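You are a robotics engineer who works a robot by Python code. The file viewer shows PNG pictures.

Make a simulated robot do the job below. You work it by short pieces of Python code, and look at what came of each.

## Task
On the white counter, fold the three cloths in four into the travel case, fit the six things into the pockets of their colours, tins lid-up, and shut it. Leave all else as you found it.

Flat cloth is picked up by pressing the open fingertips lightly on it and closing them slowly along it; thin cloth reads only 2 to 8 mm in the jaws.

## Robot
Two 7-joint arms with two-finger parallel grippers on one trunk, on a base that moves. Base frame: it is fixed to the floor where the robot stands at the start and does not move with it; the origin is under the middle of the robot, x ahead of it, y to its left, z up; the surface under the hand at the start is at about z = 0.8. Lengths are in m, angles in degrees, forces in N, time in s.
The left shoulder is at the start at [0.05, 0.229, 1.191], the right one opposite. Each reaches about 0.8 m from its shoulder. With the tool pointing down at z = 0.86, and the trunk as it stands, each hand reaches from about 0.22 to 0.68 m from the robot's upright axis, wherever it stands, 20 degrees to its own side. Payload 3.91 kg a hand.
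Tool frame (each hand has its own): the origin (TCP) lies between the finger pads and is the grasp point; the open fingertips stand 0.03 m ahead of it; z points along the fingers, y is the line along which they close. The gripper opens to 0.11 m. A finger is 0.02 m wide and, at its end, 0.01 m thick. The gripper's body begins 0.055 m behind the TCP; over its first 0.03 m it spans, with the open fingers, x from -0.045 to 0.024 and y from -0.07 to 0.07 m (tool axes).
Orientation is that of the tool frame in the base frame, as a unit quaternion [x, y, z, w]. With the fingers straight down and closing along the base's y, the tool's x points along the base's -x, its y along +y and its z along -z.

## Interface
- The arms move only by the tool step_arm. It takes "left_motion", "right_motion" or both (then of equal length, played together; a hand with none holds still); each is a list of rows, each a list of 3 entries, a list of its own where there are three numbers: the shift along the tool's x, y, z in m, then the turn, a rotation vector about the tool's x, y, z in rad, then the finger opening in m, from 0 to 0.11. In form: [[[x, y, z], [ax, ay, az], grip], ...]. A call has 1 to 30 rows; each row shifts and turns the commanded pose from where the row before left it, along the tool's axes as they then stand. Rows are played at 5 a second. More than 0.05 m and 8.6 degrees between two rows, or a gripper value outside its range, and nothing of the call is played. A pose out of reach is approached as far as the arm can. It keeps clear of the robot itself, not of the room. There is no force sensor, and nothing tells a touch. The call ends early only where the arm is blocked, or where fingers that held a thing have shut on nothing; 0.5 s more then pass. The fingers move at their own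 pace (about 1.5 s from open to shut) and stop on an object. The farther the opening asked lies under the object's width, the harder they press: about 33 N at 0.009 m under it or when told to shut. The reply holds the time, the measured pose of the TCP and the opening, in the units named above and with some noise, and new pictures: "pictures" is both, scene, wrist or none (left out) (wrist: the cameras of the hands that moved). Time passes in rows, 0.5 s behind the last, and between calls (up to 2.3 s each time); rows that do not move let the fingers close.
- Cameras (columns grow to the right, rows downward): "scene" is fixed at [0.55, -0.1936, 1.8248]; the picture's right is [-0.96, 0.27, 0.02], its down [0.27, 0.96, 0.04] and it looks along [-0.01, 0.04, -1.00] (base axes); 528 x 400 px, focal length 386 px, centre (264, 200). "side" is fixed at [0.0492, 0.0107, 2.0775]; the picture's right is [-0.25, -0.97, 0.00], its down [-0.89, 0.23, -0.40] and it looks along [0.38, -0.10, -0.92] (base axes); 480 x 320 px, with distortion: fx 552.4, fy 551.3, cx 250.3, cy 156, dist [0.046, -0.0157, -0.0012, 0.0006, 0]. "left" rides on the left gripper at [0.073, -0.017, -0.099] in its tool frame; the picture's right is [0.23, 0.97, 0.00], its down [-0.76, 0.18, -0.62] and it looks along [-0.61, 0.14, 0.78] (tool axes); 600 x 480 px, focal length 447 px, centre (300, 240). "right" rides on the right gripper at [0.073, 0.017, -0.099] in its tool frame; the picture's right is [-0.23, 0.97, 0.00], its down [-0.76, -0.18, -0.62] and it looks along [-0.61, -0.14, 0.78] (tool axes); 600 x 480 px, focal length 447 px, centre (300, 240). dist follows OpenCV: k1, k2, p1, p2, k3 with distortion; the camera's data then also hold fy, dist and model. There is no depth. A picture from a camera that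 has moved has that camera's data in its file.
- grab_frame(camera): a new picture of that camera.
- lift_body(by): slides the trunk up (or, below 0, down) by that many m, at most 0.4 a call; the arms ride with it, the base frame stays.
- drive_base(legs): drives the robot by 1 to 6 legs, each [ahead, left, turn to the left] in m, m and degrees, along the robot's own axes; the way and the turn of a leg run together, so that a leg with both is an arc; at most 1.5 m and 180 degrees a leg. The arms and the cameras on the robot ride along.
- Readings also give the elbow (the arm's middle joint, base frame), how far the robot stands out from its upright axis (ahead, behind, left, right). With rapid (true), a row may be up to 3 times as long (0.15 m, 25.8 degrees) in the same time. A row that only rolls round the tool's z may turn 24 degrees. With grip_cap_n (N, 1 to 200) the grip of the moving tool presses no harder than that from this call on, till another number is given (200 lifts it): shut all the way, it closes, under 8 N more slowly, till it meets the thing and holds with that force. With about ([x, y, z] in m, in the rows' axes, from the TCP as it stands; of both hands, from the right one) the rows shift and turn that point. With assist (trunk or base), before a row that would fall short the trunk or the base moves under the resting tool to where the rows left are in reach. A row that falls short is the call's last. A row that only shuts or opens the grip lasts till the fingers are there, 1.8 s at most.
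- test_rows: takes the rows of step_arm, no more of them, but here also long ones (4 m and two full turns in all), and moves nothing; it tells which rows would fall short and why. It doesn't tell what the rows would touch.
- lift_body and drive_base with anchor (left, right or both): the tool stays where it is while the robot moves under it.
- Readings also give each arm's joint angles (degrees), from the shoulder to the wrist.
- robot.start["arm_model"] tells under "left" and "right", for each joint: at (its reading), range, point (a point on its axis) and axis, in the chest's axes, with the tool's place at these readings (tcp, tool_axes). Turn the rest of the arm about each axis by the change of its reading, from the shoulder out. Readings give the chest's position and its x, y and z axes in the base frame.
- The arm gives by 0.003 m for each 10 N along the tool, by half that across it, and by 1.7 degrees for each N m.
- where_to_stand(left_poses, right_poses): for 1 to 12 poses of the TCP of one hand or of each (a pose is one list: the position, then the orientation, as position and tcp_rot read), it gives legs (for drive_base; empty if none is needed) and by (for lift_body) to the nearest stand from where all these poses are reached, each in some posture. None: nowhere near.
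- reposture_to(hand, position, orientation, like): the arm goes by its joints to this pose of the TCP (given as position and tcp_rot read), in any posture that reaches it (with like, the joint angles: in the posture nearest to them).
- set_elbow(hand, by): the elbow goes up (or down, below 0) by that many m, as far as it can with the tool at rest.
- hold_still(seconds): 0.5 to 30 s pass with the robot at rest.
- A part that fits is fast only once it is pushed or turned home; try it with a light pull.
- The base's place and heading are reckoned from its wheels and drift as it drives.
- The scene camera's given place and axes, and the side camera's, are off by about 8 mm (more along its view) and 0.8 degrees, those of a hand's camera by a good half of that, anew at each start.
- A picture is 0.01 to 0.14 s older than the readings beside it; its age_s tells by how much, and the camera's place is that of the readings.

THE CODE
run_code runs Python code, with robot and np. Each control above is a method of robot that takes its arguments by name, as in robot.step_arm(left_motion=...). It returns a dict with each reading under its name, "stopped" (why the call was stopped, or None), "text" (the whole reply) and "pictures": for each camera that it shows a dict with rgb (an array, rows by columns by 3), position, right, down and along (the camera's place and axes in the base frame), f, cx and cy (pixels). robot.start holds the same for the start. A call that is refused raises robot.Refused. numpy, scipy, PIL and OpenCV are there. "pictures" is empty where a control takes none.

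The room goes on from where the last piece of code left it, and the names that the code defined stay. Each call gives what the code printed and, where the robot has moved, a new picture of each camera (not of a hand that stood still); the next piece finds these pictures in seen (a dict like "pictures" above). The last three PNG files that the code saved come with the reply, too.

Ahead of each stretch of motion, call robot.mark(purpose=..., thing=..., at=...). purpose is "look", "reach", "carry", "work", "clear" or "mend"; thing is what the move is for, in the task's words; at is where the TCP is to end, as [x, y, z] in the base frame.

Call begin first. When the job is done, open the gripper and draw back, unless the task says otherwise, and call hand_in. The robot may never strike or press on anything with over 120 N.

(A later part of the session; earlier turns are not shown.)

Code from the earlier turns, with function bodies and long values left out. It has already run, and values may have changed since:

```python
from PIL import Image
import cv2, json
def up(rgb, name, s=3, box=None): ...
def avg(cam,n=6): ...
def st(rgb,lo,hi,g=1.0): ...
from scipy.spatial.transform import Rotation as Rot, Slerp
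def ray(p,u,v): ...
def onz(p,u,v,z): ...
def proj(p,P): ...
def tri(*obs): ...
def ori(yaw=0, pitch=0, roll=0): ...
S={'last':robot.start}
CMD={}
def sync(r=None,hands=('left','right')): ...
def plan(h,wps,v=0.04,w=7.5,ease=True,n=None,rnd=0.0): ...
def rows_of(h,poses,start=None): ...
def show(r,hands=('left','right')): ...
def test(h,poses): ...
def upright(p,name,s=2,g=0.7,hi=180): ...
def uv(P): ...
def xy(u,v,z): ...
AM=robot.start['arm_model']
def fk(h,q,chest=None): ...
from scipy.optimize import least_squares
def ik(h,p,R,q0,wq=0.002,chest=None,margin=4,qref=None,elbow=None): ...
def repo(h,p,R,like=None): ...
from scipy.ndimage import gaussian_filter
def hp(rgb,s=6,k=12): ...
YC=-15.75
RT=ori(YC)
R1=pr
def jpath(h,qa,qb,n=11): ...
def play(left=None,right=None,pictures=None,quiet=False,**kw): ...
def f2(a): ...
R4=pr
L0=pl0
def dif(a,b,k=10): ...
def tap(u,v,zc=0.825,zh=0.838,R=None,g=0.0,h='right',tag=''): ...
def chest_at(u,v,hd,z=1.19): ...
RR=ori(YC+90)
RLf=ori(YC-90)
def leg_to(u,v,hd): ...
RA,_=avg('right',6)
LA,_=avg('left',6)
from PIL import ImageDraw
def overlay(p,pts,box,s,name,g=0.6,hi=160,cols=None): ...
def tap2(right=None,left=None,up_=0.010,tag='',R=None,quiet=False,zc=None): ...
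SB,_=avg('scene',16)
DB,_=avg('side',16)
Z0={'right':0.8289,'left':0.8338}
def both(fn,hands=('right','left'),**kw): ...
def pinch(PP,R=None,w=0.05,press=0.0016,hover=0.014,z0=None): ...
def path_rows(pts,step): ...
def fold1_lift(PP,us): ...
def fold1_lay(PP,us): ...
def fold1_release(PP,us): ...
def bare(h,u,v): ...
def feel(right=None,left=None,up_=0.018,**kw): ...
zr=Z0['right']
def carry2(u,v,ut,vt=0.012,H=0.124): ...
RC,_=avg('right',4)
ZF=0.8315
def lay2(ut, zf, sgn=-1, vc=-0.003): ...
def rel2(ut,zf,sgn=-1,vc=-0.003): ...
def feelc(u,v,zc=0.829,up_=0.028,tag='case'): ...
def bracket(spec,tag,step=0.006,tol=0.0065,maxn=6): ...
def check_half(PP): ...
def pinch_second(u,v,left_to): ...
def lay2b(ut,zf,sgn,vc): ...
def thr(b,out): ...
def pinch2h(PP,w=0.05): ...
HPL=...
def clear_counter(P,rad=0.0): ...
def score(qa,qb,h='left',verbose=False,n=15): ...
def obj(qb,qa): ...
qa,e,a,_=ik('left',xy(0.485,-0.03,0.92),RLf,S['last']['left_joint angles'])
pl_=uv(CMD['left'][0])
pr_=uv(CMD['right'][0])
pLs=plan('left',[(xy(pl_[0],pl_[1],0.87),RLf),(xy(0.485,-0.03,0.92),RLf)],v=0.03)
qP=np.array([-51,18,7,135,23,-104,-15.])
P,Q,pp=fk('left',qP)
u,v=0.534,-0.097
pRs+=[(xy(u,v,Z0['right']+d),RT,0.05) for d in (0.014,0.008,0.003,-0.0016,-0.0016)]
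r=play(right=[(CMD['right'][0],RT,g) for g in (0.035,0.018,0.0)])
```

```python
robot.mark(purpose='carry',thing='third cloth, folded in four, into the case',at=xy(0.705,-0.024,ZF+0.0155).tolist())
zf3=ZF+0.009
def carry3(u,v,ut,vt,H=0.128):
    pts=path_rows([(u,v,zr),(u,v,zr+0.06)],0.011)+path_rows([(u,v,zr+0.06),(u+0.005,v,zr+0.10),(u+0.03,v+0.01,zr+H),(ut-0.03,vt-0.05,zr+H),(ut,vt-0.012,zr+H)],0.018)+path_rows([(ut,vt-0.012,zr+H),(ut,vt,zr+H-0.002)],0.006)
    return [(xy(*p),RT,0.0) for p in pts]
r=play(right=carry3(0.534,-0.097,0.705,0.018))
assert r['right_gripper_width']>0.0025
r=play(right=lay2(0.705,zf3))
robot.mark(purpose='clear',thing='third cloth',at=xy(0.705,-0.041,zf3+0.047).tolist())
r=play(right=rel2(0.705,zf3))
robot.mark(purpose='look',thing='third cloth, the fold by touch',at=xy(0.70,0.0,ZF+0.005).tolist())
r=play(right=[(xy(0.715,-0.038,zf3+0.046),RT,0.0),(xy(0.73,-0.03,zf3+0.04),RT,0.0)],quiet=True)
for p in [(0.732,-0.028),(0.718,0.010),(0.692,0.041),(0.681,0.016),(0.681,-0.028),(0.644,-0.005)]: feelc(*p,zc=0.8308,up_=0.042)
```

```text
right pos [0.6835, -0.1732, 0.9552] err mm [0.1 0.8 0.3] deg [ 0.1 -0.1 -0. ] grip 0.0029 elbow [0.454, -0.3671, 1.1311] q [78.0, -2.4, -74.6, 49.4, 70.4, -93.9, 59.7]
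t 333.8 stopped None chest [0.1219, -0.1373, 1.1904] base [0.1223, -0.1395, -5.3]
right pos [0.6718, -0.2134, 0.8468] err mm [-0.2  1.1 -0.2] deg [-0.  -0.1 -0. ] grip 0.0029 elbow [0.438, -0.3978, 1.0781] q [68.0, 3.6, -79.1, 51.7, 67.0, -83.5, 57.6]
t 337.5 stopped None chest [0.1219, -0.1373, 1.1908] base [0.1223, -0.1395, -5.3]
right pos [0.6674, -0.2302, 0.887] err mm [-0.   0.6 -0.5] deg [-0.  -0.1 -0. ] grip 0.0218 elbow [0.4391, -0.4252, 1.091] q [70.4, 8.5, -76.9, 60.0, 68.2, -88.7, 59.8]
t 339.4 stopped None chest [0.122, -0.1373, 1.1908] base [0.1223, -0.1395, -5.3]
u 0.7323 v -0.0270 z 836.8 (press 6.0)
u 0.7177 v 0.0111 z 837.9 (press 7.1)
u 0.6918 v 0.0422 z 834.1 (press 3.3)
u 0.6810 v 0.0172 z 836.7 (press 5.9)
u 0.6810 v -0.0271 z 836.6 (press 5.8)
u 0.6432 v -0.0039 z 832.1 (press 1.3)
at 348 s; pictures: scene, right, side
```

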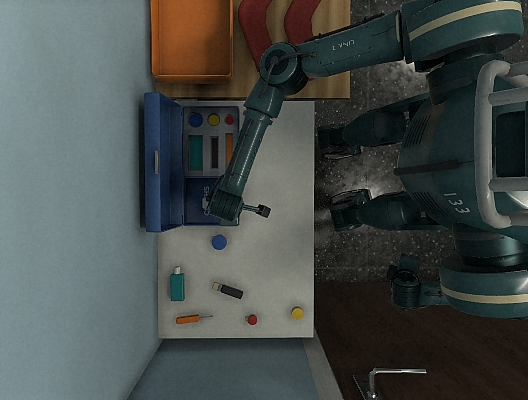

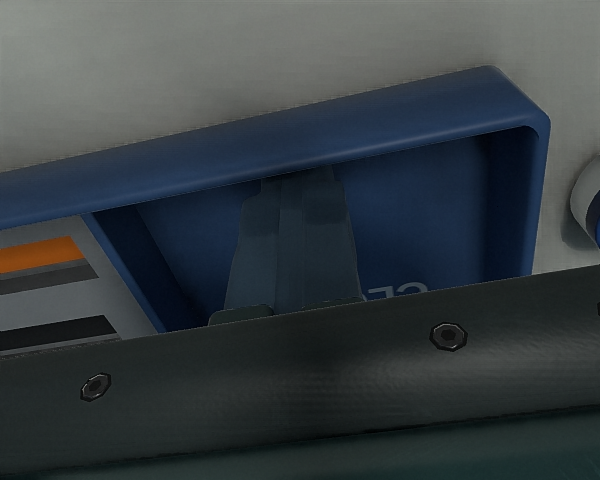

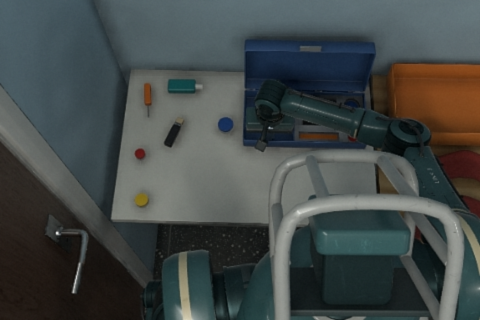

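```python
def ik_level(h,p,R,q0,chest):
    # elbow a little above the wrist, as the arm's own choice has been
    rg=np.array(AM[h]['range']); lo=rg[:,0]+1; hi=rg[:,1]-1
    def f(q):
        P,Q,pts=fk(h,q,chest); return np.concatenate([(P-p)*10,Rot.from_matrix(R.T@Q).as_rotvec()*2,[(pts[3][2]-pts[5][2]-0.025)*0.15]])
    s=least_squares(f,np.clip(q0,lo+0.1,hi-0.1),bounds=(lo,hi),x_scale=30.); P,Q,pts=fk(h,s.x,chest)
    return s.x,np.linalg.norm(P-p),pts
keyp=[('blue',(0.684,0.10,0.84),20,10),('yellow',(0.474,0.295,0.84),60,0),('red',(0.594,0.31,0.84),60,0),('brush',(0.655,0.235,0.835),-22,0),('bottle',(0.795,0.215,0.838),90,0),('driver',(0.745,0.305,0.833),7,0),
      ('P teal',(0.742,-0.127,0.885),90,0),('P orange',(0.648,-0.127,0.885),90,0),('P blue',(0.742,-0.215,0.885),0,10),('P red',(0.648,-0.215,0.885),0,0)]
for st_ in ((0.205,-0.01,40),(0.22,0.0,35),(0.20,-0.02,45)):
    ch=chest_at(*st_); print(st_); q=np.array([60,20,-80,90,60,-88,40.])
    for nm,p,yw,pt in keyp:
        q,e,pts=ik_level('right',xy(*p),ori(YC+yw,pt),np.array([50,25,-80,90,55,-88,30.]),ch); print('  ',nm,q.round(0),round(e,4),uv(pts[3]))
```

```text
(0.205, -0.01, 40)
   blue [ 49.  49. -70. 108.  52. -85.  77.] 0.0 [ 0.6665 -0.2107  1.0521]
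   yellow [ 64.   4. -89.  84.  64. -87.  60.] 0.0 [0.6089 0.0274 1.055 ]
   red [ 63.   7. -78.  68.  63. -87.  39.] 0.0 [0.6212 0.0116 1.055 ]
   brush [ 61.  23. -76.  79.  63. -87. 116.] 0.0 [ 0.6575 -0.0647  1.05  ]
   bottle [ 61.  20. -59.  51.  56. -87. -25.] 0.0 [ 0.6534 -0.0491  1.053 ]
   driver [ 59. -11.  -6.  30.  -0. -89.  46.] 0.0 [0.5627 0.0672 1.0484]
   P teal [-14.  73.   4. 114.  71. -86. -28.] 0.0 [ 0.5837 -0.3815  1.1   ]
   P orange [ 122.  101. -146.  133.   69.  -77.  -12.] 0.0 [ 0.5681 -0.4068  1.151 ]
   P blue [ 127.  118. -138.  120.   61.  -80.   50.] 0.0 [ 0.4996 -0.4294  1.0971]
   P red [ 118.  125. -132.  132.   66.  -87.   53.] 0.0 [ 0.4541 -0.4435  1.1   ]
(0.22, 0.0, 35)
   blue [ 53.  44. -75. 108.  52. -85.  77.] 0.0 [ 0.6695 -0.2105  1.0521]
   yellow [ 64.  -2. -91.  82.  64. -87.  60.] 0.0 [0.6068 0.0264 1.055 ]
   red [ 64.   2. -80.  66.  62. -87.  38.] 0.0 [0.619  0.0114 1.055 ]
   brush [ 62.  17. -78.  78.  63. -87. 116.] 0.0 [ 0.6574 -0.0647  1.05  ]
   bottle [ 62.  14. -61.  50.  56. -87. -25.] 0.0 [ 0.6528 -0.0488  1.053 ]
   driver [ 60. -16.  -9.  26.  -0. -87.  46.] 0.0 [0.5652 0.0664 1.057 ]
   P teal [  5.  74. -17. 114.  71. -86. -27.] 0.0 [ 0.5886 -0.3845  1.1   ]
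   P orange [ 119.   90. -146.  133.   71.  -71.   -9.] 0.0 [ 0.5877 -0.4022  1.1803]
   P blue [ 134.  113. -146.  120.   61.  -80.   52.] 0.0 [ 0.5052 -0.4344  1.0998]
   P red [ 122.  120. -138.  132.   65.  -87.   55.] 0.0 [ 0.4599 -0.4483  1.1   ]
(0.2, -0.02, 45)
   blue [ 44.  53. -64. 111.  52. -85.  78.] 0.0 [ 0.6719 -0.2104  1.0521]
   yellow [ 64.   9. -87.  86.  64. -87.  62.] 0.0 [0.6175 0.0319 1.055 ]
   red [ 63.  13. -77.  71.  63. -87.  41.] 0.0 [0.6319 0.0127 1.055 ]
   brush [ 59.  28. -74.  82.  63. -87. 118.] 0.0 [ 0.6664 -0.0645  1.05  ]
   bottle [ 59.  26. -59.  56.  59. -87. -22.] 0.0 [ 0.6649 -0.0549  1.053 ]
   driver [ 60.   5. -43.  37.  39. -88.  58.] 0.0 [0.6067 0.0391 1.048 ]
   P teal [ 129.  101. -146.  115.   76.  -77.  -26.] 0.0 [ 0.5986 -0.3814  1.1469]
   P orange [ 128.  115. -146.  135.   65.  -86.  -17.] 0.0 [ 0.5439 -0.4076  1.1038]
   P blue [ 121.  124. -131.  121.   61.  -80.   49.] 0.0 [ 0.4964 -0.4262  1.0971]
   P red [ 114.  132. -128.  133.   65.  -87.   52.] 0.0 [ 0.4489 -0.439   1.1   ]
at 348 s; pictures: none, as the robot has not moved
```

```python
robot.mark(purpose='reach',thing='blue tin',at=xy(0.684,0.10,0.842).tolist())
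r=robot.lift_body(by=0.085); S['last']=r; sync(r); show(r)
RP0,_=avg('right',4)
lg=leg_to(0.205,-0.015,40); print(lg)
r=robot.drive_base(legs=[lg],anchor='right'); S['last']=r; print(r['text']); sync(r)
x,y,h=r['robot x, y, heading']; print(uv([x,y,0]),h-YC,uv(r['left_position']),uv(r['right_position']),uv(r['left_elbow']),uv(r['right_elbow']))
RP1,_=avg('right',4)
```

```text
left pos [0.2099, 0.1368, 0.8457] err mm [0. 0. 0.] deg [0. 0. 0.] grip 0.0 elbow [-0.011, 0.2099, 1.0761] q [-51.2, 19.1, 6.6, 135.0, 23.8, -103.4, -14.0]
right pos [0.6186, -0.1783, 0.9149] err mm [0. 0. 0.] deg [0. 0. 0.] grip 0.0 elbow [0.4289, -0.4079, 1.1449] q [64.8, 5.8, -82.5, 65.7, 65.1, -84.0, 69.9]
t 349.8 stopped None chest [0.122, -0.137, 1.2745] base [0.1223, -0.1395, -5.3]
[0.08230052333845272, 0.05742863416657542, 29.55]
time_s: 355.7
left_position: [0.1664, 0.1891, 0.8464]
left_tcp_rot: [0.091, 0.979, -0.084, -0.16]
left_gripper_width: 0.0
left_joint angles: [-51.2, 19.2, 6.6, 135.0, 23.9, -103.4, -14.0]
left_elbow: [-0.066, 0.1887, 1.0759]
right_position: [0.6186, -0.1748, 0.9155]
right_tcp_rot: [0.133, 0.991, 0.001, 0.003]
right_gripper_width: 0.0
right_joint angles: [56.5, 42.1, -78.5, 103.1, 63.3, -84.3, 88.0]
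right_elbow: [0.5121, -0.4539, 1.1439]
trunk travel left (down, up): [-0.495, 0.008]
robot x, y, heading: [0.1706, -0.0971, 12.9]
stands out: [0.47, 0.3, 0.39, 0.49]
chest position: [0.1693, -0.0988, 1.2746]
chest axes: [[0.975, 0.2223, 0.0], [-0.2223, 0.975, 0.0], [0.0, 0.0, 1.0]]
stopped in leg 1: the robot was blocked (the scanner: something stands in the base's way); the commanded pose is now the measured one
[ 0.1906 -0.0471  0.    ] 28.65 [0.1088 0.2272 0.8464] [ 0.6428 -0.0003  0.9155] [-0.1147  0.1637  1.0759] [ 0.6161 -0.2979  1.1439]
at 356 s; pictures: scene, right, left, side
```

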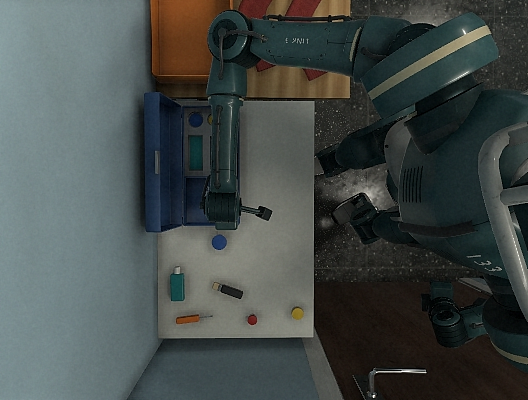

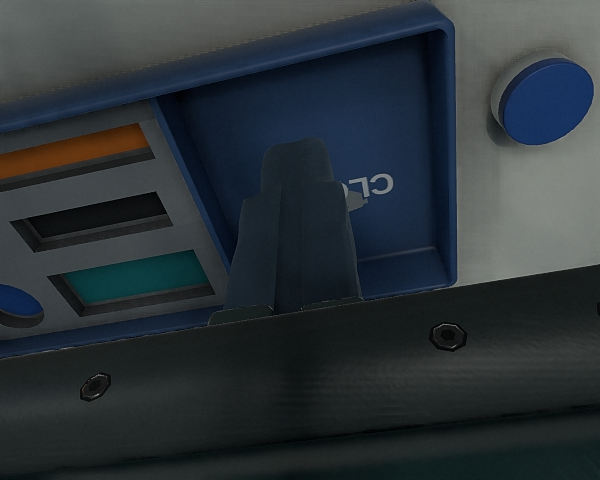

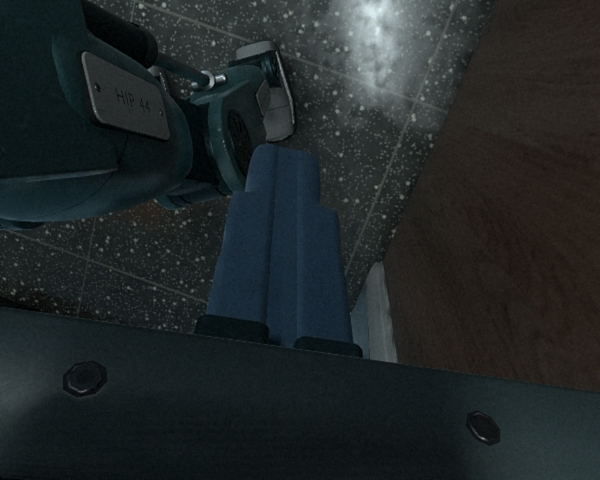

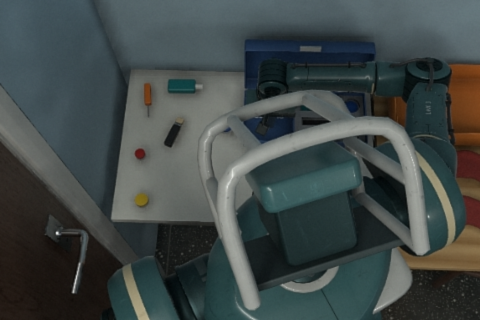

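```python
ps3,_=avg('scene',8); pl3,_=avg('left',4)
up(st(ps3['rgb'],0,120,0.55),'a.png',4,(280,40,528,400))
up(np.concatenate([st(RP0['rgb'],0,110,0.8)[140:260,260:420],st(RP1['rgb'],0,110,0.8)[140:260,260:420]],1),'b.png',4)
```

```text
at 356 s; pictures: a.png, b.png
```

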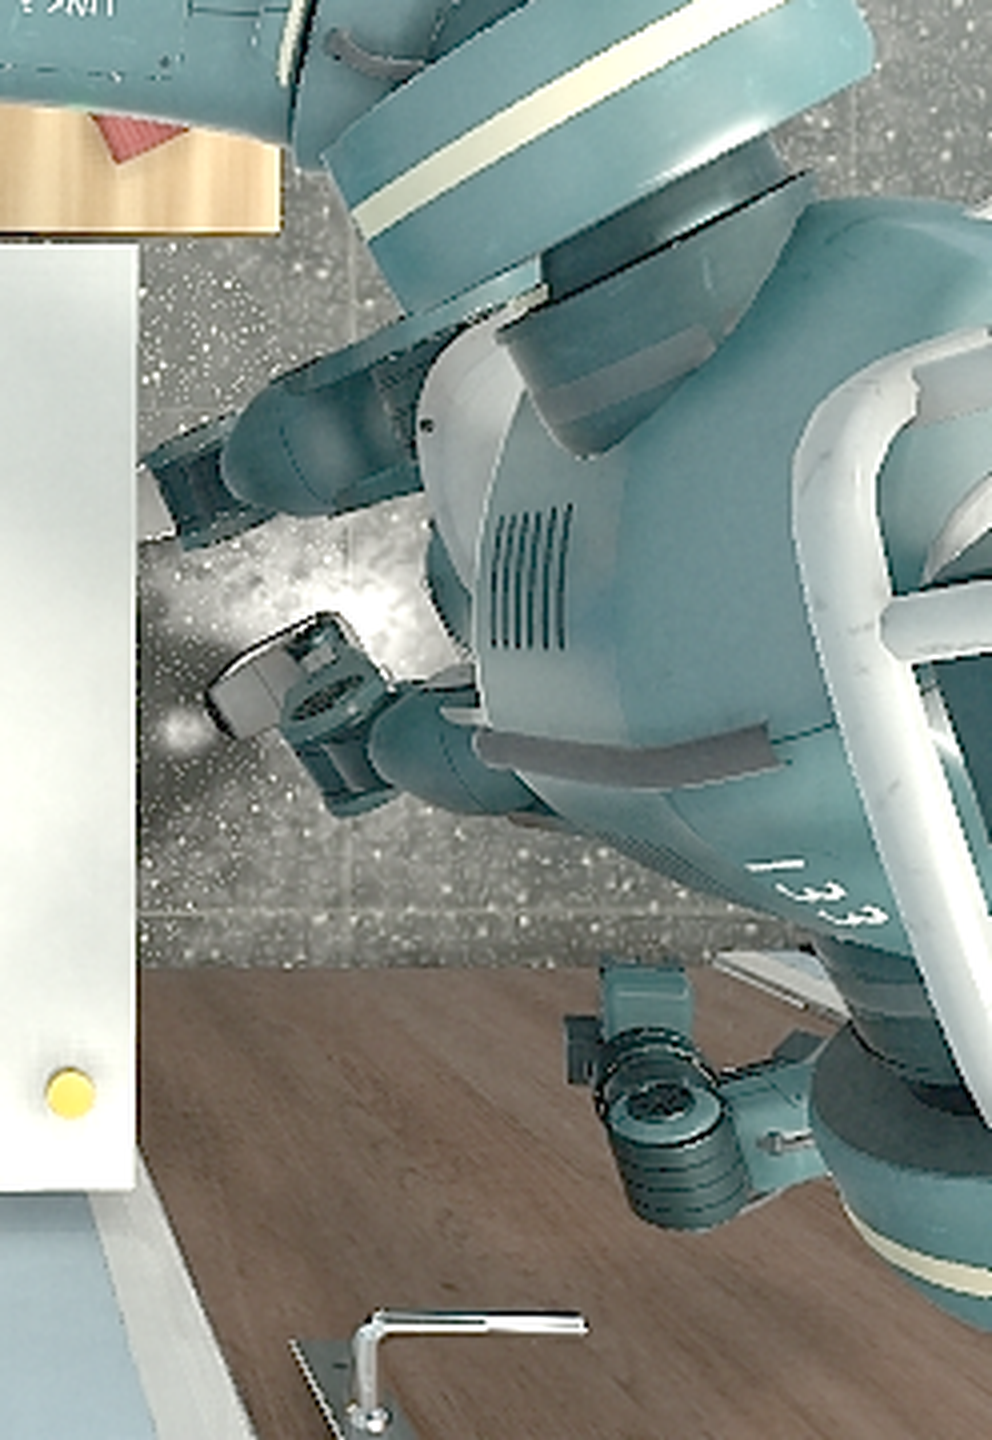

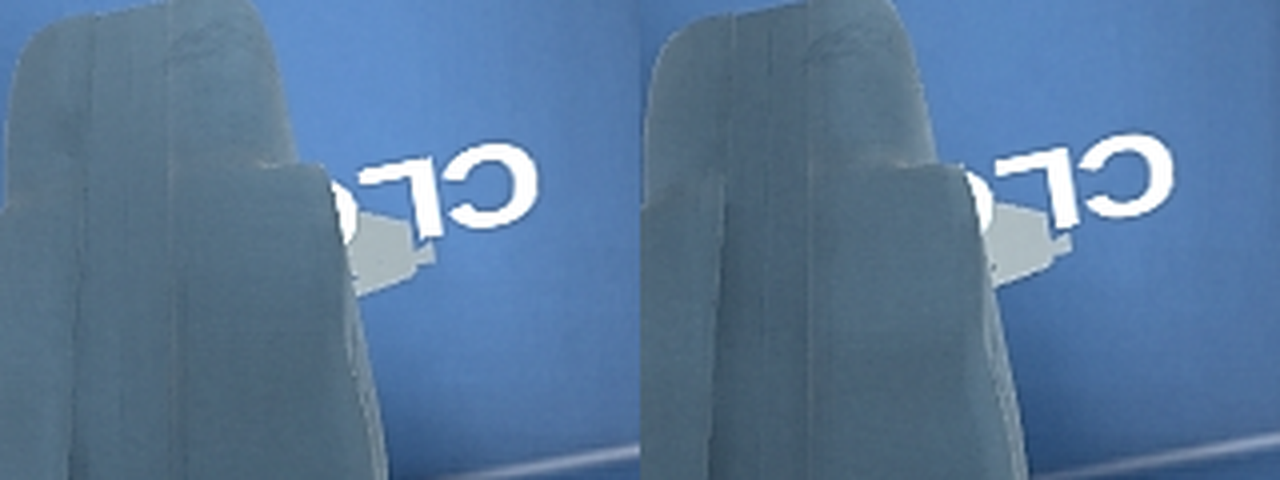

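```python
lg=leg_to(0.165,-0.003,42); print(lg)
r=robot.drive_base(legs=[lg],anchor='right'); S['last']=r; print(r['text']); sync(r)
x,y,h=r['robot x, y, heading']; print(uv([x,y,0]),h-YC,uv(r['left_position']),uv(r['right_position']),uv(r['left_elbow']),uv(r['right_elbow']))
RP2,_=avg('right',6)
```

```text
[0.0046895213522634965, 0.050908056233627465, 13.35]
time_s: 358.5
left_position: [0.0862, 0.2287, 0.8462]
left_tcp_rot: [-0.028, 0.983, -0.102, -0.149]
left_gripper_width: 0.0
left_joint angles: [-51.2, 19.2, 6.6, 135.0, 23.9, -103.4, -14.0]
left_elbow: [-0.139, 0.173, 1.076]
right_position: [0.6196, -0.1727, 0.9154]
right_tcp_rot: [0.127, 0.992, 0.0, 0.004]
right_gripper_width: 0.0
right_joint angles: [47.7, 69.4, -74.2, 115.0, 66.0, -74.3, 88.1]
right_elbow: [0.519, -0.443, 1.1929]
trunk travel left (down, up): [-0.495, 0.008]
robot x, y, heading: [0.1591, -0.0485, 26.5]
stands out: [0.42, 0.3, 0.39, 0.58]
chest position: [0.1572, -0.0505, 1.2746]
chest axes: [[0.8944, 0.4473, -0.0001], [-0.4473, 0.8944, -0.0002], [0.0, 0.0002, 1.0]]
[ 0.1663 -0.0035  0.    ] 42.25 [0.0209 0.2435 0.8462] [0.6432 0.002  0.9154] [-0.1807  0.1288  1.076 ] [ 0.6198 -0.2855  1.1929]
at 358 s; pictures: scene, left, side
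```

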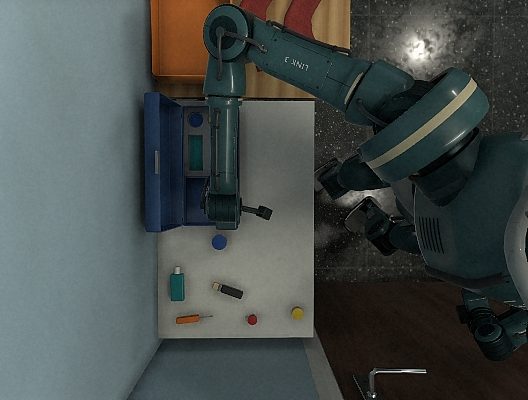

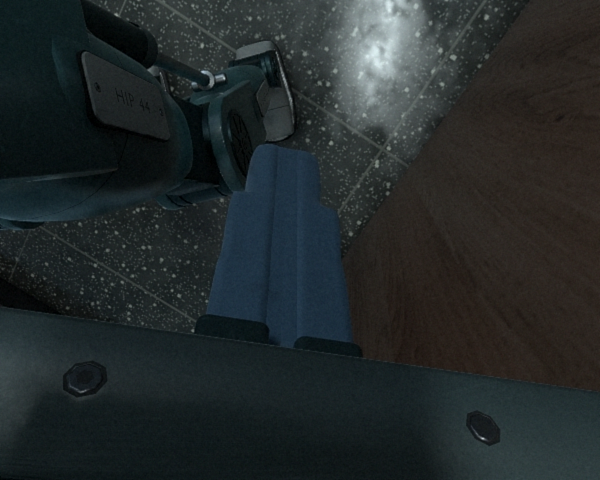

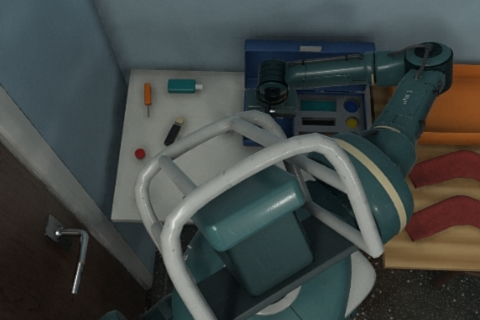

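```python
def crop(p,box,s,name,g=0.65,hi=150,grid=20):
    im=Image.fromarray(st(p['rgb'],0,hi,g)).crop(box); im=im.resize((int(im.width*s),int(im.height*s)),Image.BICUBIC); d=ImageDraw.Draw(im)
    for x in range((box[0]//grid+1)*grid,box[2],grid):
        d.line([((x-box[0])*s,0),((x-box[0])*s,6)],fill='yellow'); d.text(((x-box[0])*s+2,6),str(x),fill='yellow')
    for y in range((box[1]//grid+1)*grid,box[3],grid):
        d.line([(0,(y-box[1])*s),(6,(y-box[1])*s)],fill='yellow'); d.text((8,(y-box[1])*s-5),str(y),fill='yellow')
    if name: im.save(name)
    return im
crop(RP2,(0,80,300,360),4,'a.png')
crop(RP2,(300,0,600,300),4,'b.png')
crop(R1,(150,190,470,330),4,'c.png')
```

```text
at 358 s; pictures: a.png, b.png, c.png
```

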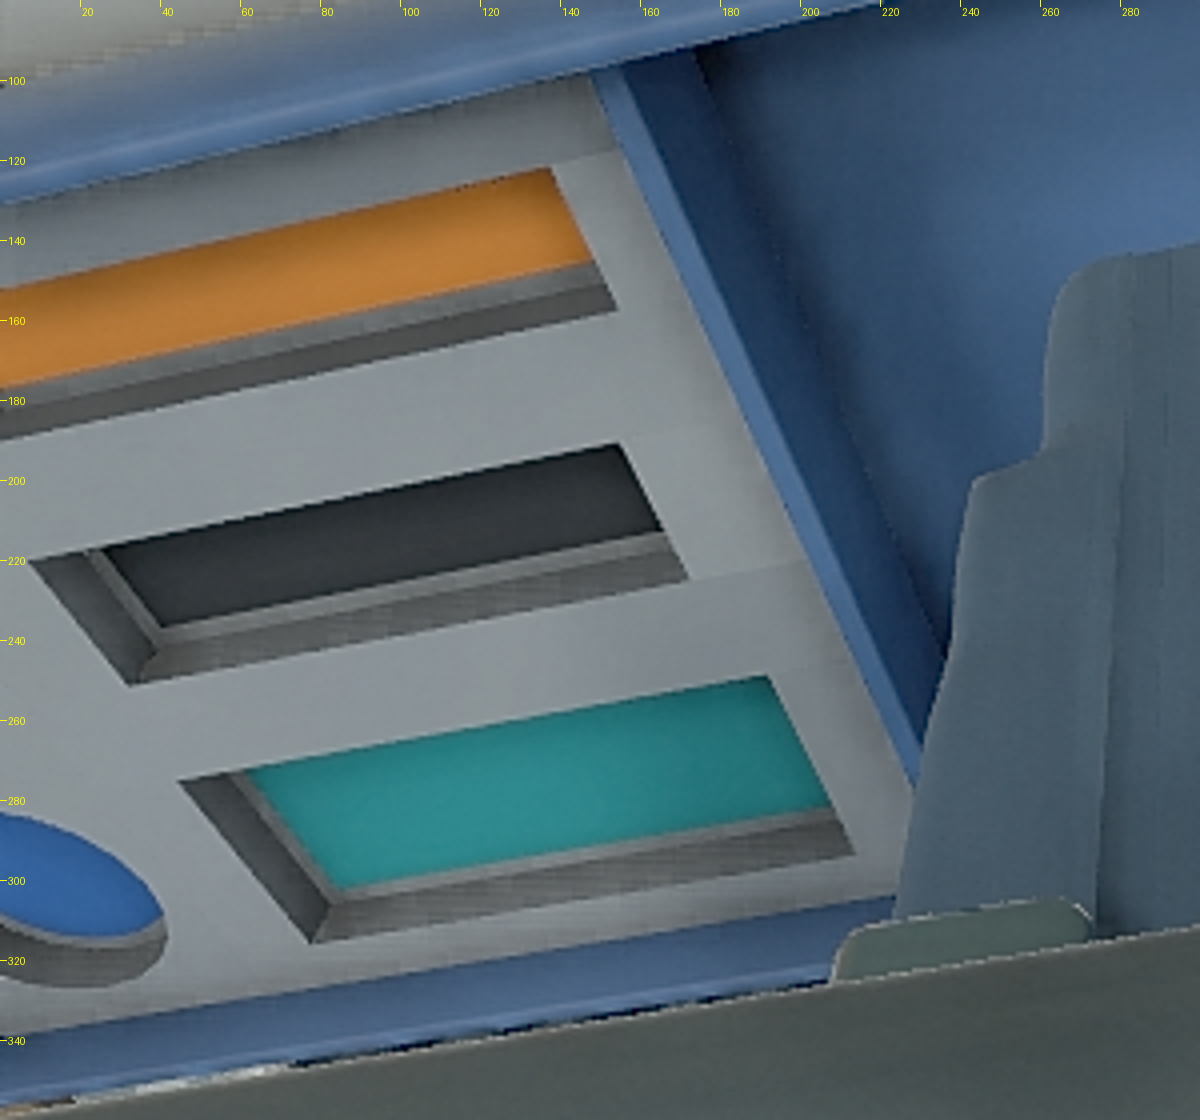

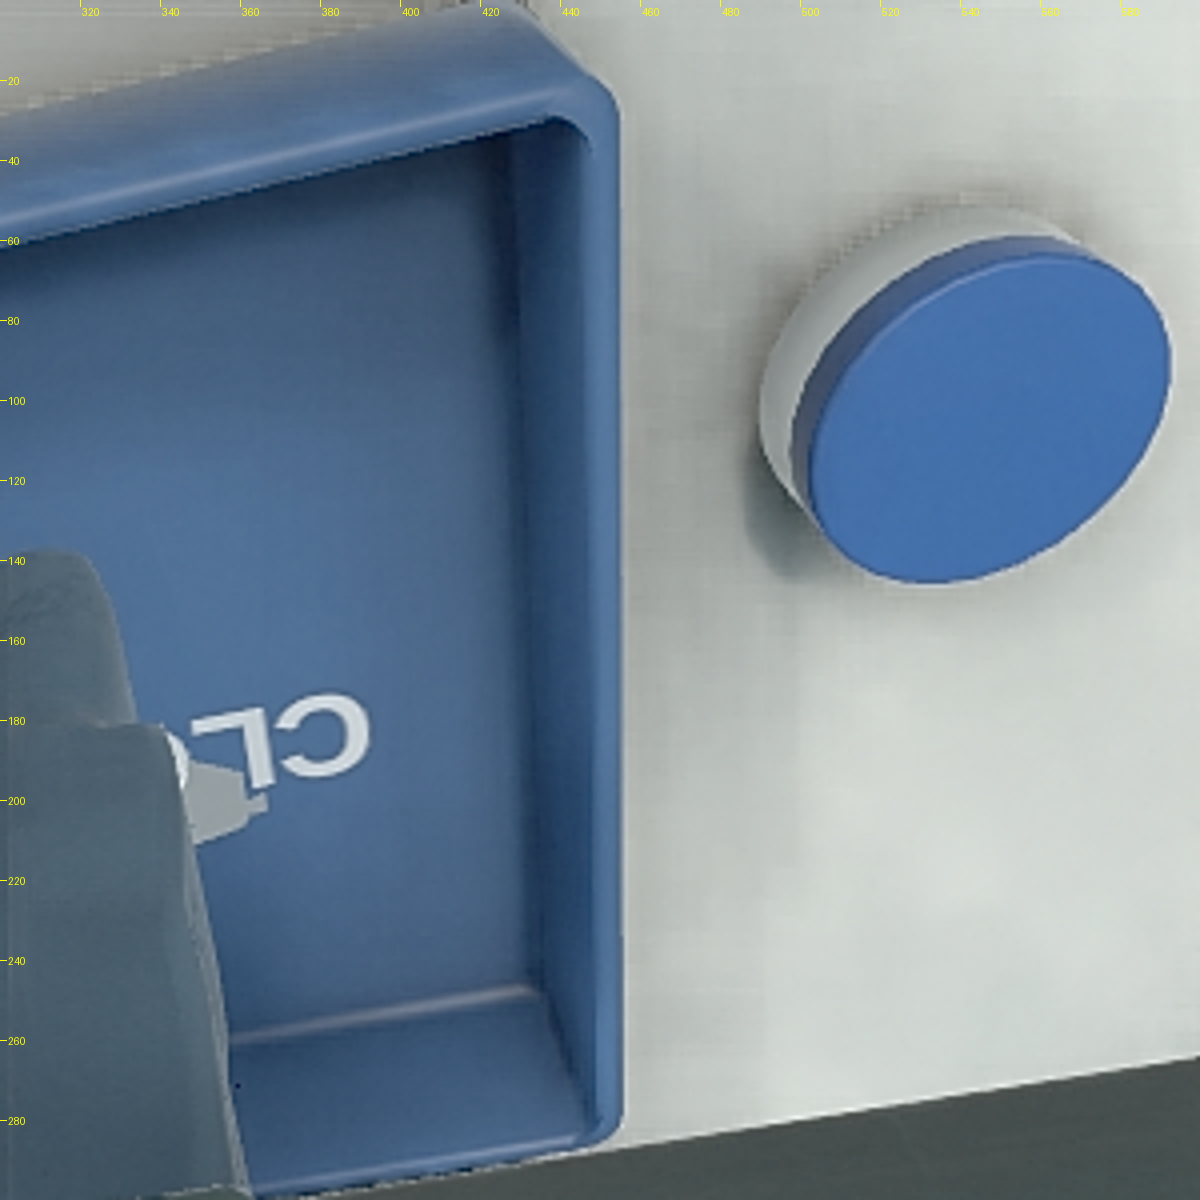

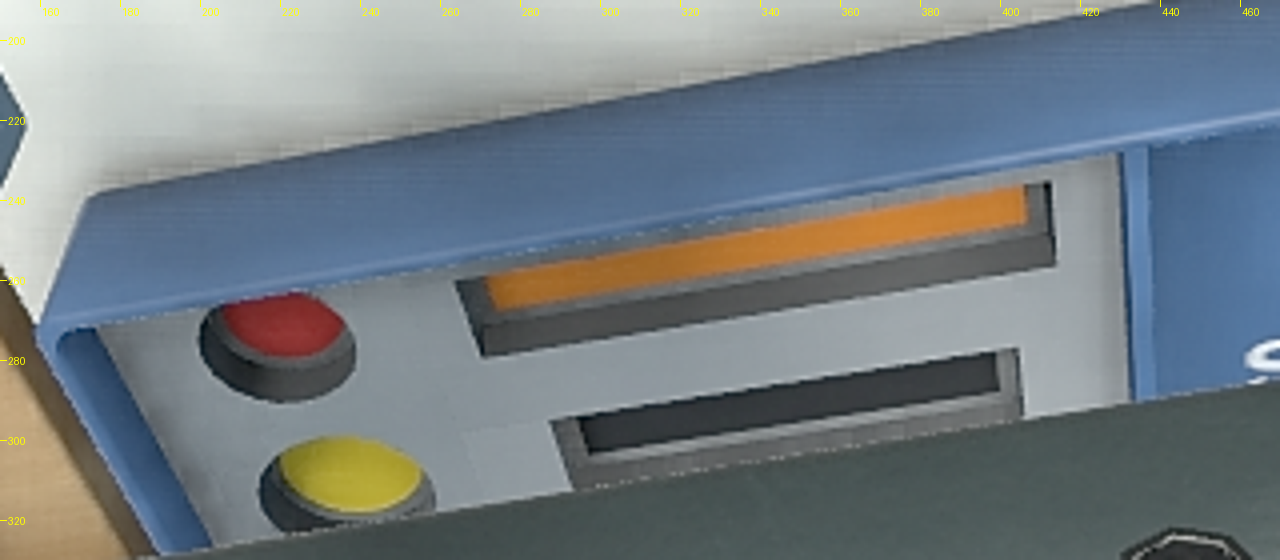

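```python
def cat(ims,name,vert=False):
    W=max(i.width for i in ims) if vert else sum(i.width for i in ims); H=sum(i.height for i in ims) if vert else max(i.height for i in ims)
    o=Image.new('RGB',(W,H)); k=0
    for i in ims: o.paste(i,(0,k) if vert else (k,0)); k+=i.height if vert else i.width
    o.save(name)
cat([crop(RC,(0,0,200,240),4,None),crop(RA,(0,140,160,380),4,None)],'a.png')
cat([crop(R1,(90,160,180,250),6,None),crop(R1,(450,85,540,175),6,None)],'b.png')
cat([crop(R4,(125,155,215,245),6,None),crop(R4,(405,95,495,185),6,None)],'c.png')
```

```text
at 358 s; pictures: a.png, b.png, c.png
```

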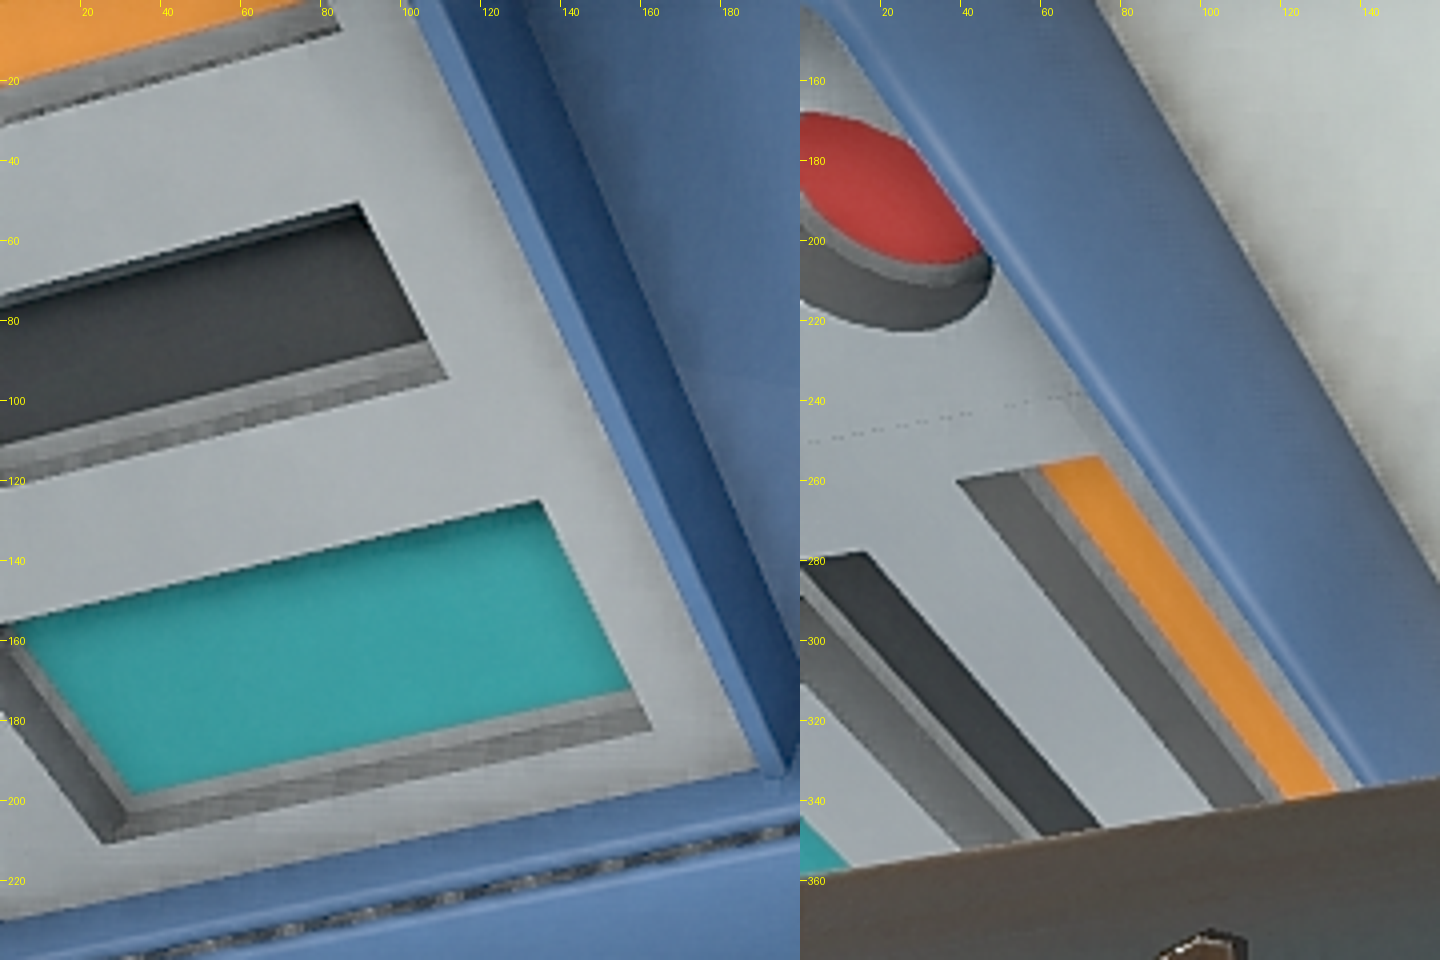

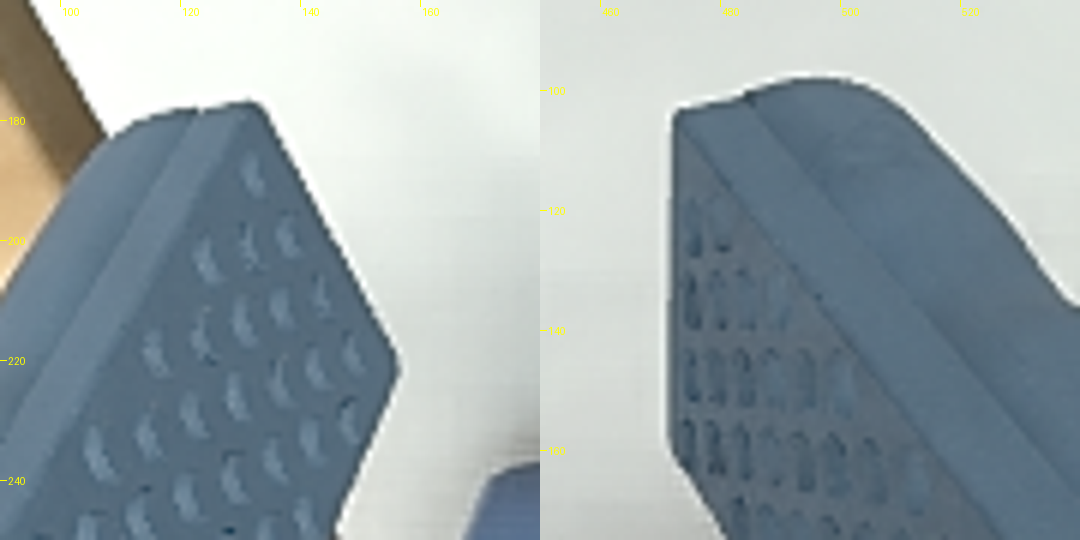

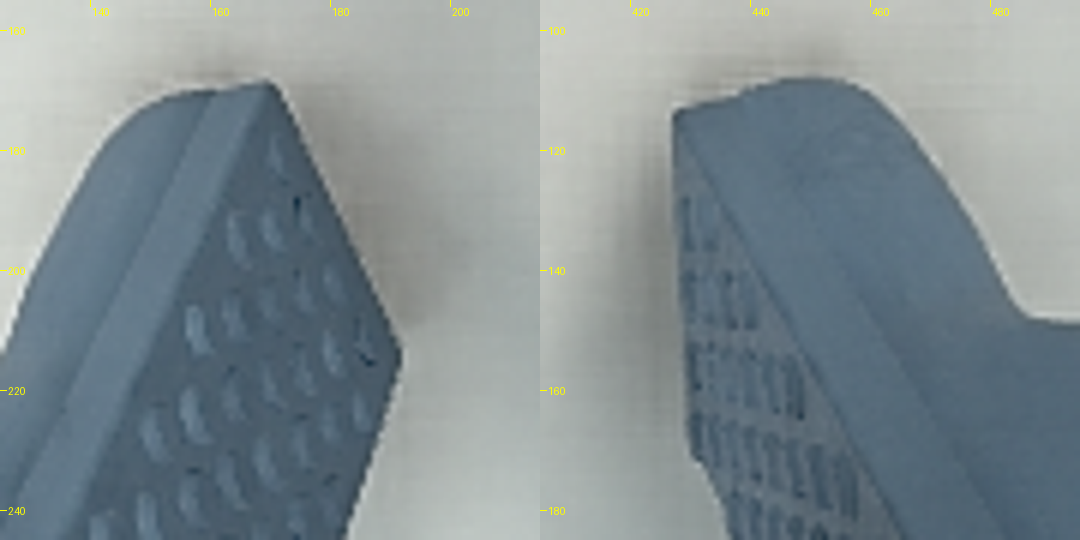

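```python
def pk(box,s,d): return {k:(box[0]+x/s,box[1]+y/s) for k,(x,y) in d.items()}
OB={}
OB['RP2']=pk((0,80),4,{'oNL':(551,166),'oFL':(618,310),'kNL':(619,442),'kFL':(690,580),'kNR':(28,560),'kFR':(131,687),'kFRb':(158,651),'tNL':(768,674),'tFL':(855,854),'tNR':(177,780),'tFR':(312,944),'tFRb':(329,906)})
OB['R1']=pk((150,190),4,{'oNR':(456,281),'oFR':(482,357),'oNL':(1052,182),'oFL':(1055,266),'oFRb':(476,326),'oFLb':(1050,233),'kNR':(551,420),'kNL':(1018,348)})
OB['RC']=pk((0,0),4,{'oFL':(342,30),'kNL':(360,201),'kFL':(449,378),'tNL':(541,499),'tFL':(653,730),'tFR':(103,844),'tFRb':(127,818)})
OB['RA']=pk((-200,140),4,{'oFR':(955,480),'oNR':(1100,455),'kNR':(864,551)})
def track(pa,pb,d):
    A=st(pa['rgb'],0,150,0.65).mean(2).astype(np.uint8);B=st(pb['rgb'],0,150,0.65).mean(2).astype(np.uint8)
    p=np.array([[v] for v in d.values()],np.float32)-0.5
    q,ok,_=cv2.calcOpticalFlowPyrLK(A,B,p,None,winSize=(15,15),maxLevel=2)
    return {k:tuple(q[i,0]+0.5) for i,k in enumerate(d) if ok[i]}
OB['RP0']=track(RP2,RP0,OB['RP2'])
PIC={'RP2':RP2,'R1':R1,'RC':RC,'RA':RA,'RP0':RP0}
STAND={'RP2':2,'R1':0,'RC':1,'RA':1,'RP0':1}
FT=[((0.01,-0.055),(133.2,176.5)),((-0.01,-0.055),(157.0,222.0)),((0.01,0.055),(472.2,103.3)),((-0.01,0.055),(471.3,159.5)),
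    ((0.01,-0.04145),(170.5,168.0)),((-0.01,-0.04145),(192.3,214.3)),((0.01,0.04145),(427.0,113.3)),((-0.01,0.04145),(430.2,170.8))]
# nominal mount from the present picture
def camM(p): return np.stack([p['right'],p['down'],p['along']],1)
r=S['last']; Rt=Rot.from_quat(r['right_tcp_rot']).as_matrix(); print(Rt.T@(RP2['position']-np.array(r['right_position'])), (Rt.T@camM(RP2)).T)
CM0=np.array([[-0.23,0.97,0],[-0.76,-0.18,-0.62],[-0.61,-0.14,0.78]]).T
st0=robot.start; Rs=Rot.from_quat(st0['right_tcp_rot']).as_matrix(); CM0=Rot.from_matrix((Rs.T@camM(st0['pictures']['right'])+Rt.T@camM(RP2))/2).as_matrix()
CP0=(Rs.T@(st0['pictures']['right']['position']-np.array(st0['right_position']))+Rt.T@(RP2['position']-np.array(r['right_position'])))/2; print(CP0)
def toolpose(p):
    Rc=Rot.from_matrix(camM(p)).as_matrix(); R=Rc@CM0.T; return p['position']-R@CP0,R
def fixcam(p,c,dP=np.zeros(3),dR=np.eye(3)):
    P,R=toolpose(p); R=dR@R; P=P+dP; M=R@CM0@Rot.from_rotvec(c[3:6]).as_matrix()
    q=dict(p); q.update(position=P+R@(CP0+c[:3]),right=M[:,0],down=M[:,1],along=M[:,2]); return q
def cpt(k,g):
    o={'o':0,'k':5,'t':10}[k[0]]; uN,uF,vR,vL,dp=g[o:o+5]
    return xy(uN if k[1]=='N' else uF,vL if k[2]=='L' else vR,g[15]-(dp if k.endswith('b') else 0))
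g0=np.array([0.637,0.657,-0.177,-0.075,0.01, 0.677,0.70,-0.17,-0.08,0.01, 0.717,0.755,-0.172,-0.078,0.012,0.822])
names=list(OB)
def unpack(x): return x[:6],x[6:22],x[22:28].reshape(2,3),x[28:28+6*len(names)].reshape(-1,6),x[-3:]
def picfix(n,x):
    c,g,sd,pp,ft=unpack(x); i=names.index(n); P,R=toolpose(PIC[n]); dP=pp[i,:3].copy(); dR=Rot.from_rotvec(pp[i,3:]).as_matrix()
    if STAND[n]<2: s=sd[STAND[n]]; Rz=Rot.from_rotvec([0,0,s[2]]).as_matrix(); c0=xy(0.65,-0.1,0); dP+=Rz@(P-c0)+c0-P+np.array([s[0],s[1],0]); dR=Rz@dR
    return fixcam(PIC[n],c,dP,dR)
def res(x):
    c,g,sd,pp,ft=unpack(x); e=[]
    for n in names:
        q=picfix(n,x); e.append((proj(q,np.array([cpt(k,g) for k in OB[n]]))-np.array(list(OB[n].values()))).ravel()/0.4)
    M=CM0@Rot.from_rotvec(c[3:]).as_matrix(); q=dict(position=CP0+c[:3],right=M[:,0],down=M[:,1],along=M[:,2],f=RP2['f'],cx=300,cy=240)
    e.append((proj(q,np.array([[a[0]+np.sign(a[0])*ft[0],a[1]+np.sign(a[1])*ft[1],0.03+ft[2]] for a,b in FT]))-np.array([b for a,b in FT])).ravel()/0.6)
    e+=[c[:3]/0.004,c[3:]/np.radians(0.5),sd[:,:2].ravel()/0.01,sd[:,2]/np.radians(1.5),pp[:,:3].ravel()/0.001,pp[:,3:5].ravel()/np.radians(0.3),pp[:,5]/np.radians(0.6),ft/np.array([0.0005,0.0006,0.0003])]
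    return np.concatenate(e)
x0=np.concatenate([np.zeros(6),g0,np.zeros(6),np.zeros(6*len(names)),np.zeros(3)])
s=least_squares(res,x0,x_scale=0.001); XB=s.x; CAL,G,sd,pp,ft=unpack(XB)
cov=np.sqrt(np.diag(np.linalg.inv(s.jac.T@s.jac)))
print('rms',np.sqrt(np.mean(s.fun**2)),'cam mm',CAL[:3]*1000,'deg',np.degrees(CAL[3:]),'+-',cov[:3]*1000,np.degrees(cov[3:6]))
print('orange',G[:5],'\nblack',G[5:10],'\nteal',G[10:15],'\nfoam',G[15],cov[21]); print('stands',sd,'\n',pp[:,:3]*1000,np.degrees(pp[:,3:]),ft*1000)
```

```text
[ 0.0722  0.0176 -0.0989] [[-0.229   0.9735 -0.0014]
 [-0.7626 -0.1801 -0.6214]
 [-0.6051 -0.1411  0.7835]]
[ 0.0722  0.0173 -0.0989]
rms 0.7523706344384893 cam mm [ 0.3288 -1.3142 -1.4509] deg [-0.3451  0.2996 -0.1222] +- [0.7755 0.6173 1.0235] [0.2338 0.2145 0.0882]
orange [ 0.6403  0.6592 -0.1752 -0.0735  0.0084] 
black [ 0.6772  0.7003 -0.1666 -0.0813  0.0081] 
teal [ 0.7187  0.7564 -0.1705 -0.0772  0.008 ] 
foam 0.8196368841306759 0.0013744949991242189
stands [[0.0011 0.0057 0.0104]
 [0.0015 0.0057 0.0053]] 
 [[-0.0263 -0.1143 -0.1237]
 [ 0.0115  0.0572 -0.2199]
 [-0.4277 -0.454   0.0923]
 [ 0.0613 -0.17    0.0048]
 [ 0.3812  0.6812  0.2465]] [[ 0.0644 -0.2538 -0.6606]
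 [ 0.1865 -0.1561  0.1438]
 [ 0.1011  0.1714 -0.229 ]
 [-0.0035 -0.1054  0.4685]
 [-0.0775  0.0328 -0.242 ]] [-0.1475  0.4022  0.008 ]
at 358 s; pictures: none, as the robot has not moved
```

```python
def cam(p): return fixcam(p,CAL)
def cmask(rgb,col):
    a=rgb.astype(float)+1; R_,G_,B_=a[...,0],a[...,1],a[...,2]; s_=a.sum(2)/3
    return {'blue':(B_-R_)/s_,'red':(R_-G_)/s_,'yellow':(R_+G_-2*B_)/2/s_,'teal':(G_+B_-2*R_)/2/s_,'orange':(R_-B_)/s_}[col]
def contour(p,col,seed,thr=None,win=90):
    m=gaussian_filter(cmask(p['rgb'],col),0.6); x,y=int(seed[0]),int(seed[1]); t=thr or 0.5*np.median(m[y-2:y+3,x-2:x+3])
    k=4; big=cv2.resize(m,None,fx=k,fy=k,interpolation=cv2.INTER_LINEAR)>t
    n,lab=cv2.connectedComponents(big.astype(np.uint8)); mk=(lab==lab[y*k,x*k]).astype(np.uint8)
    c=max(cv2.findContours(mk,cv2.RETR_EXTERNAL,cv2.CHAIN_APPROX_NONE)[0],key=len)[:,0]
    return (c[::6]+0.5)/k
TH=np.linspace(0,2*np.pi,72,endpoint=False)
def circ(u,v,r,z): return np.array([xy(u+r*np.cos(t),v+r*np.sin(t),z) for t in TH])
def hull_d(q,P3,pts):
    h=cv2.convexHull(proj(q,P3).astype(np.float32)*100)[:,0]/100.
    a=h; b=np.roll(h,-1,0); n=np.stack([(b-a)[:,1],-(b-a)[:,0]],1); n/=np.linalg.norm(n,axis=1)[:,None]+1e-12
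    if ((h.mean(0)-a)*n).sum(1).mean()>0: n=-n
    return np.max(np.einsum('ijk,jk->ij',pts[:,None]-a[None],n),1)
q=cam(RP2); cb=contour(RP2,'blue',(548,104)); ZT=0.798
bot=np.array([(760,400),(800,300),(880,232),(960,207),(1020,210),(768,455)])/4+np.array([300,0])
def f(x):
    u,v,r,h,hl,rb=x
    return np.concatenate([hull_d(q,np.vstack([circ(u,v,r,ZT+h),circ(u,v,r,ZT+h-hl)]),cb),3*hull_d(q,circ(u,v,rb,ZT),bot),[(r-rb-0.0005)/0.0003,(hl-0.004)/0.001]])
s=least_squares(f,[0.684,0.10,0.02,0.014,0.004,0.02],x_scale=0.001,diff_step=None,jac=lambda x:np.array([(f(x+d)-f(x-d))/2e-5 for d in np.eye(6)*1e-5]).T); print(s.x,np.sqrt(np.mean(s.fun**2))); BT=s.x
overlay(q,np.vstack([circ(*BT[:3],ZT+BT[3]),circ(BT[0],BT[1],BT[5],ZT)]),(470,30,600,160),6,'a.png')
cat([crop(L0,(50,140,380,345),4,None)],'b.png'); cat([crop(LA,(330,0,600,280),4,None)],'c.png')
```

```text
[ 0.6747  0.1131  0.0196  0.0138 -0.0046  0.0196] 1.062889223251841
at 358 s; pictures: a.png, b.png, c.png
```

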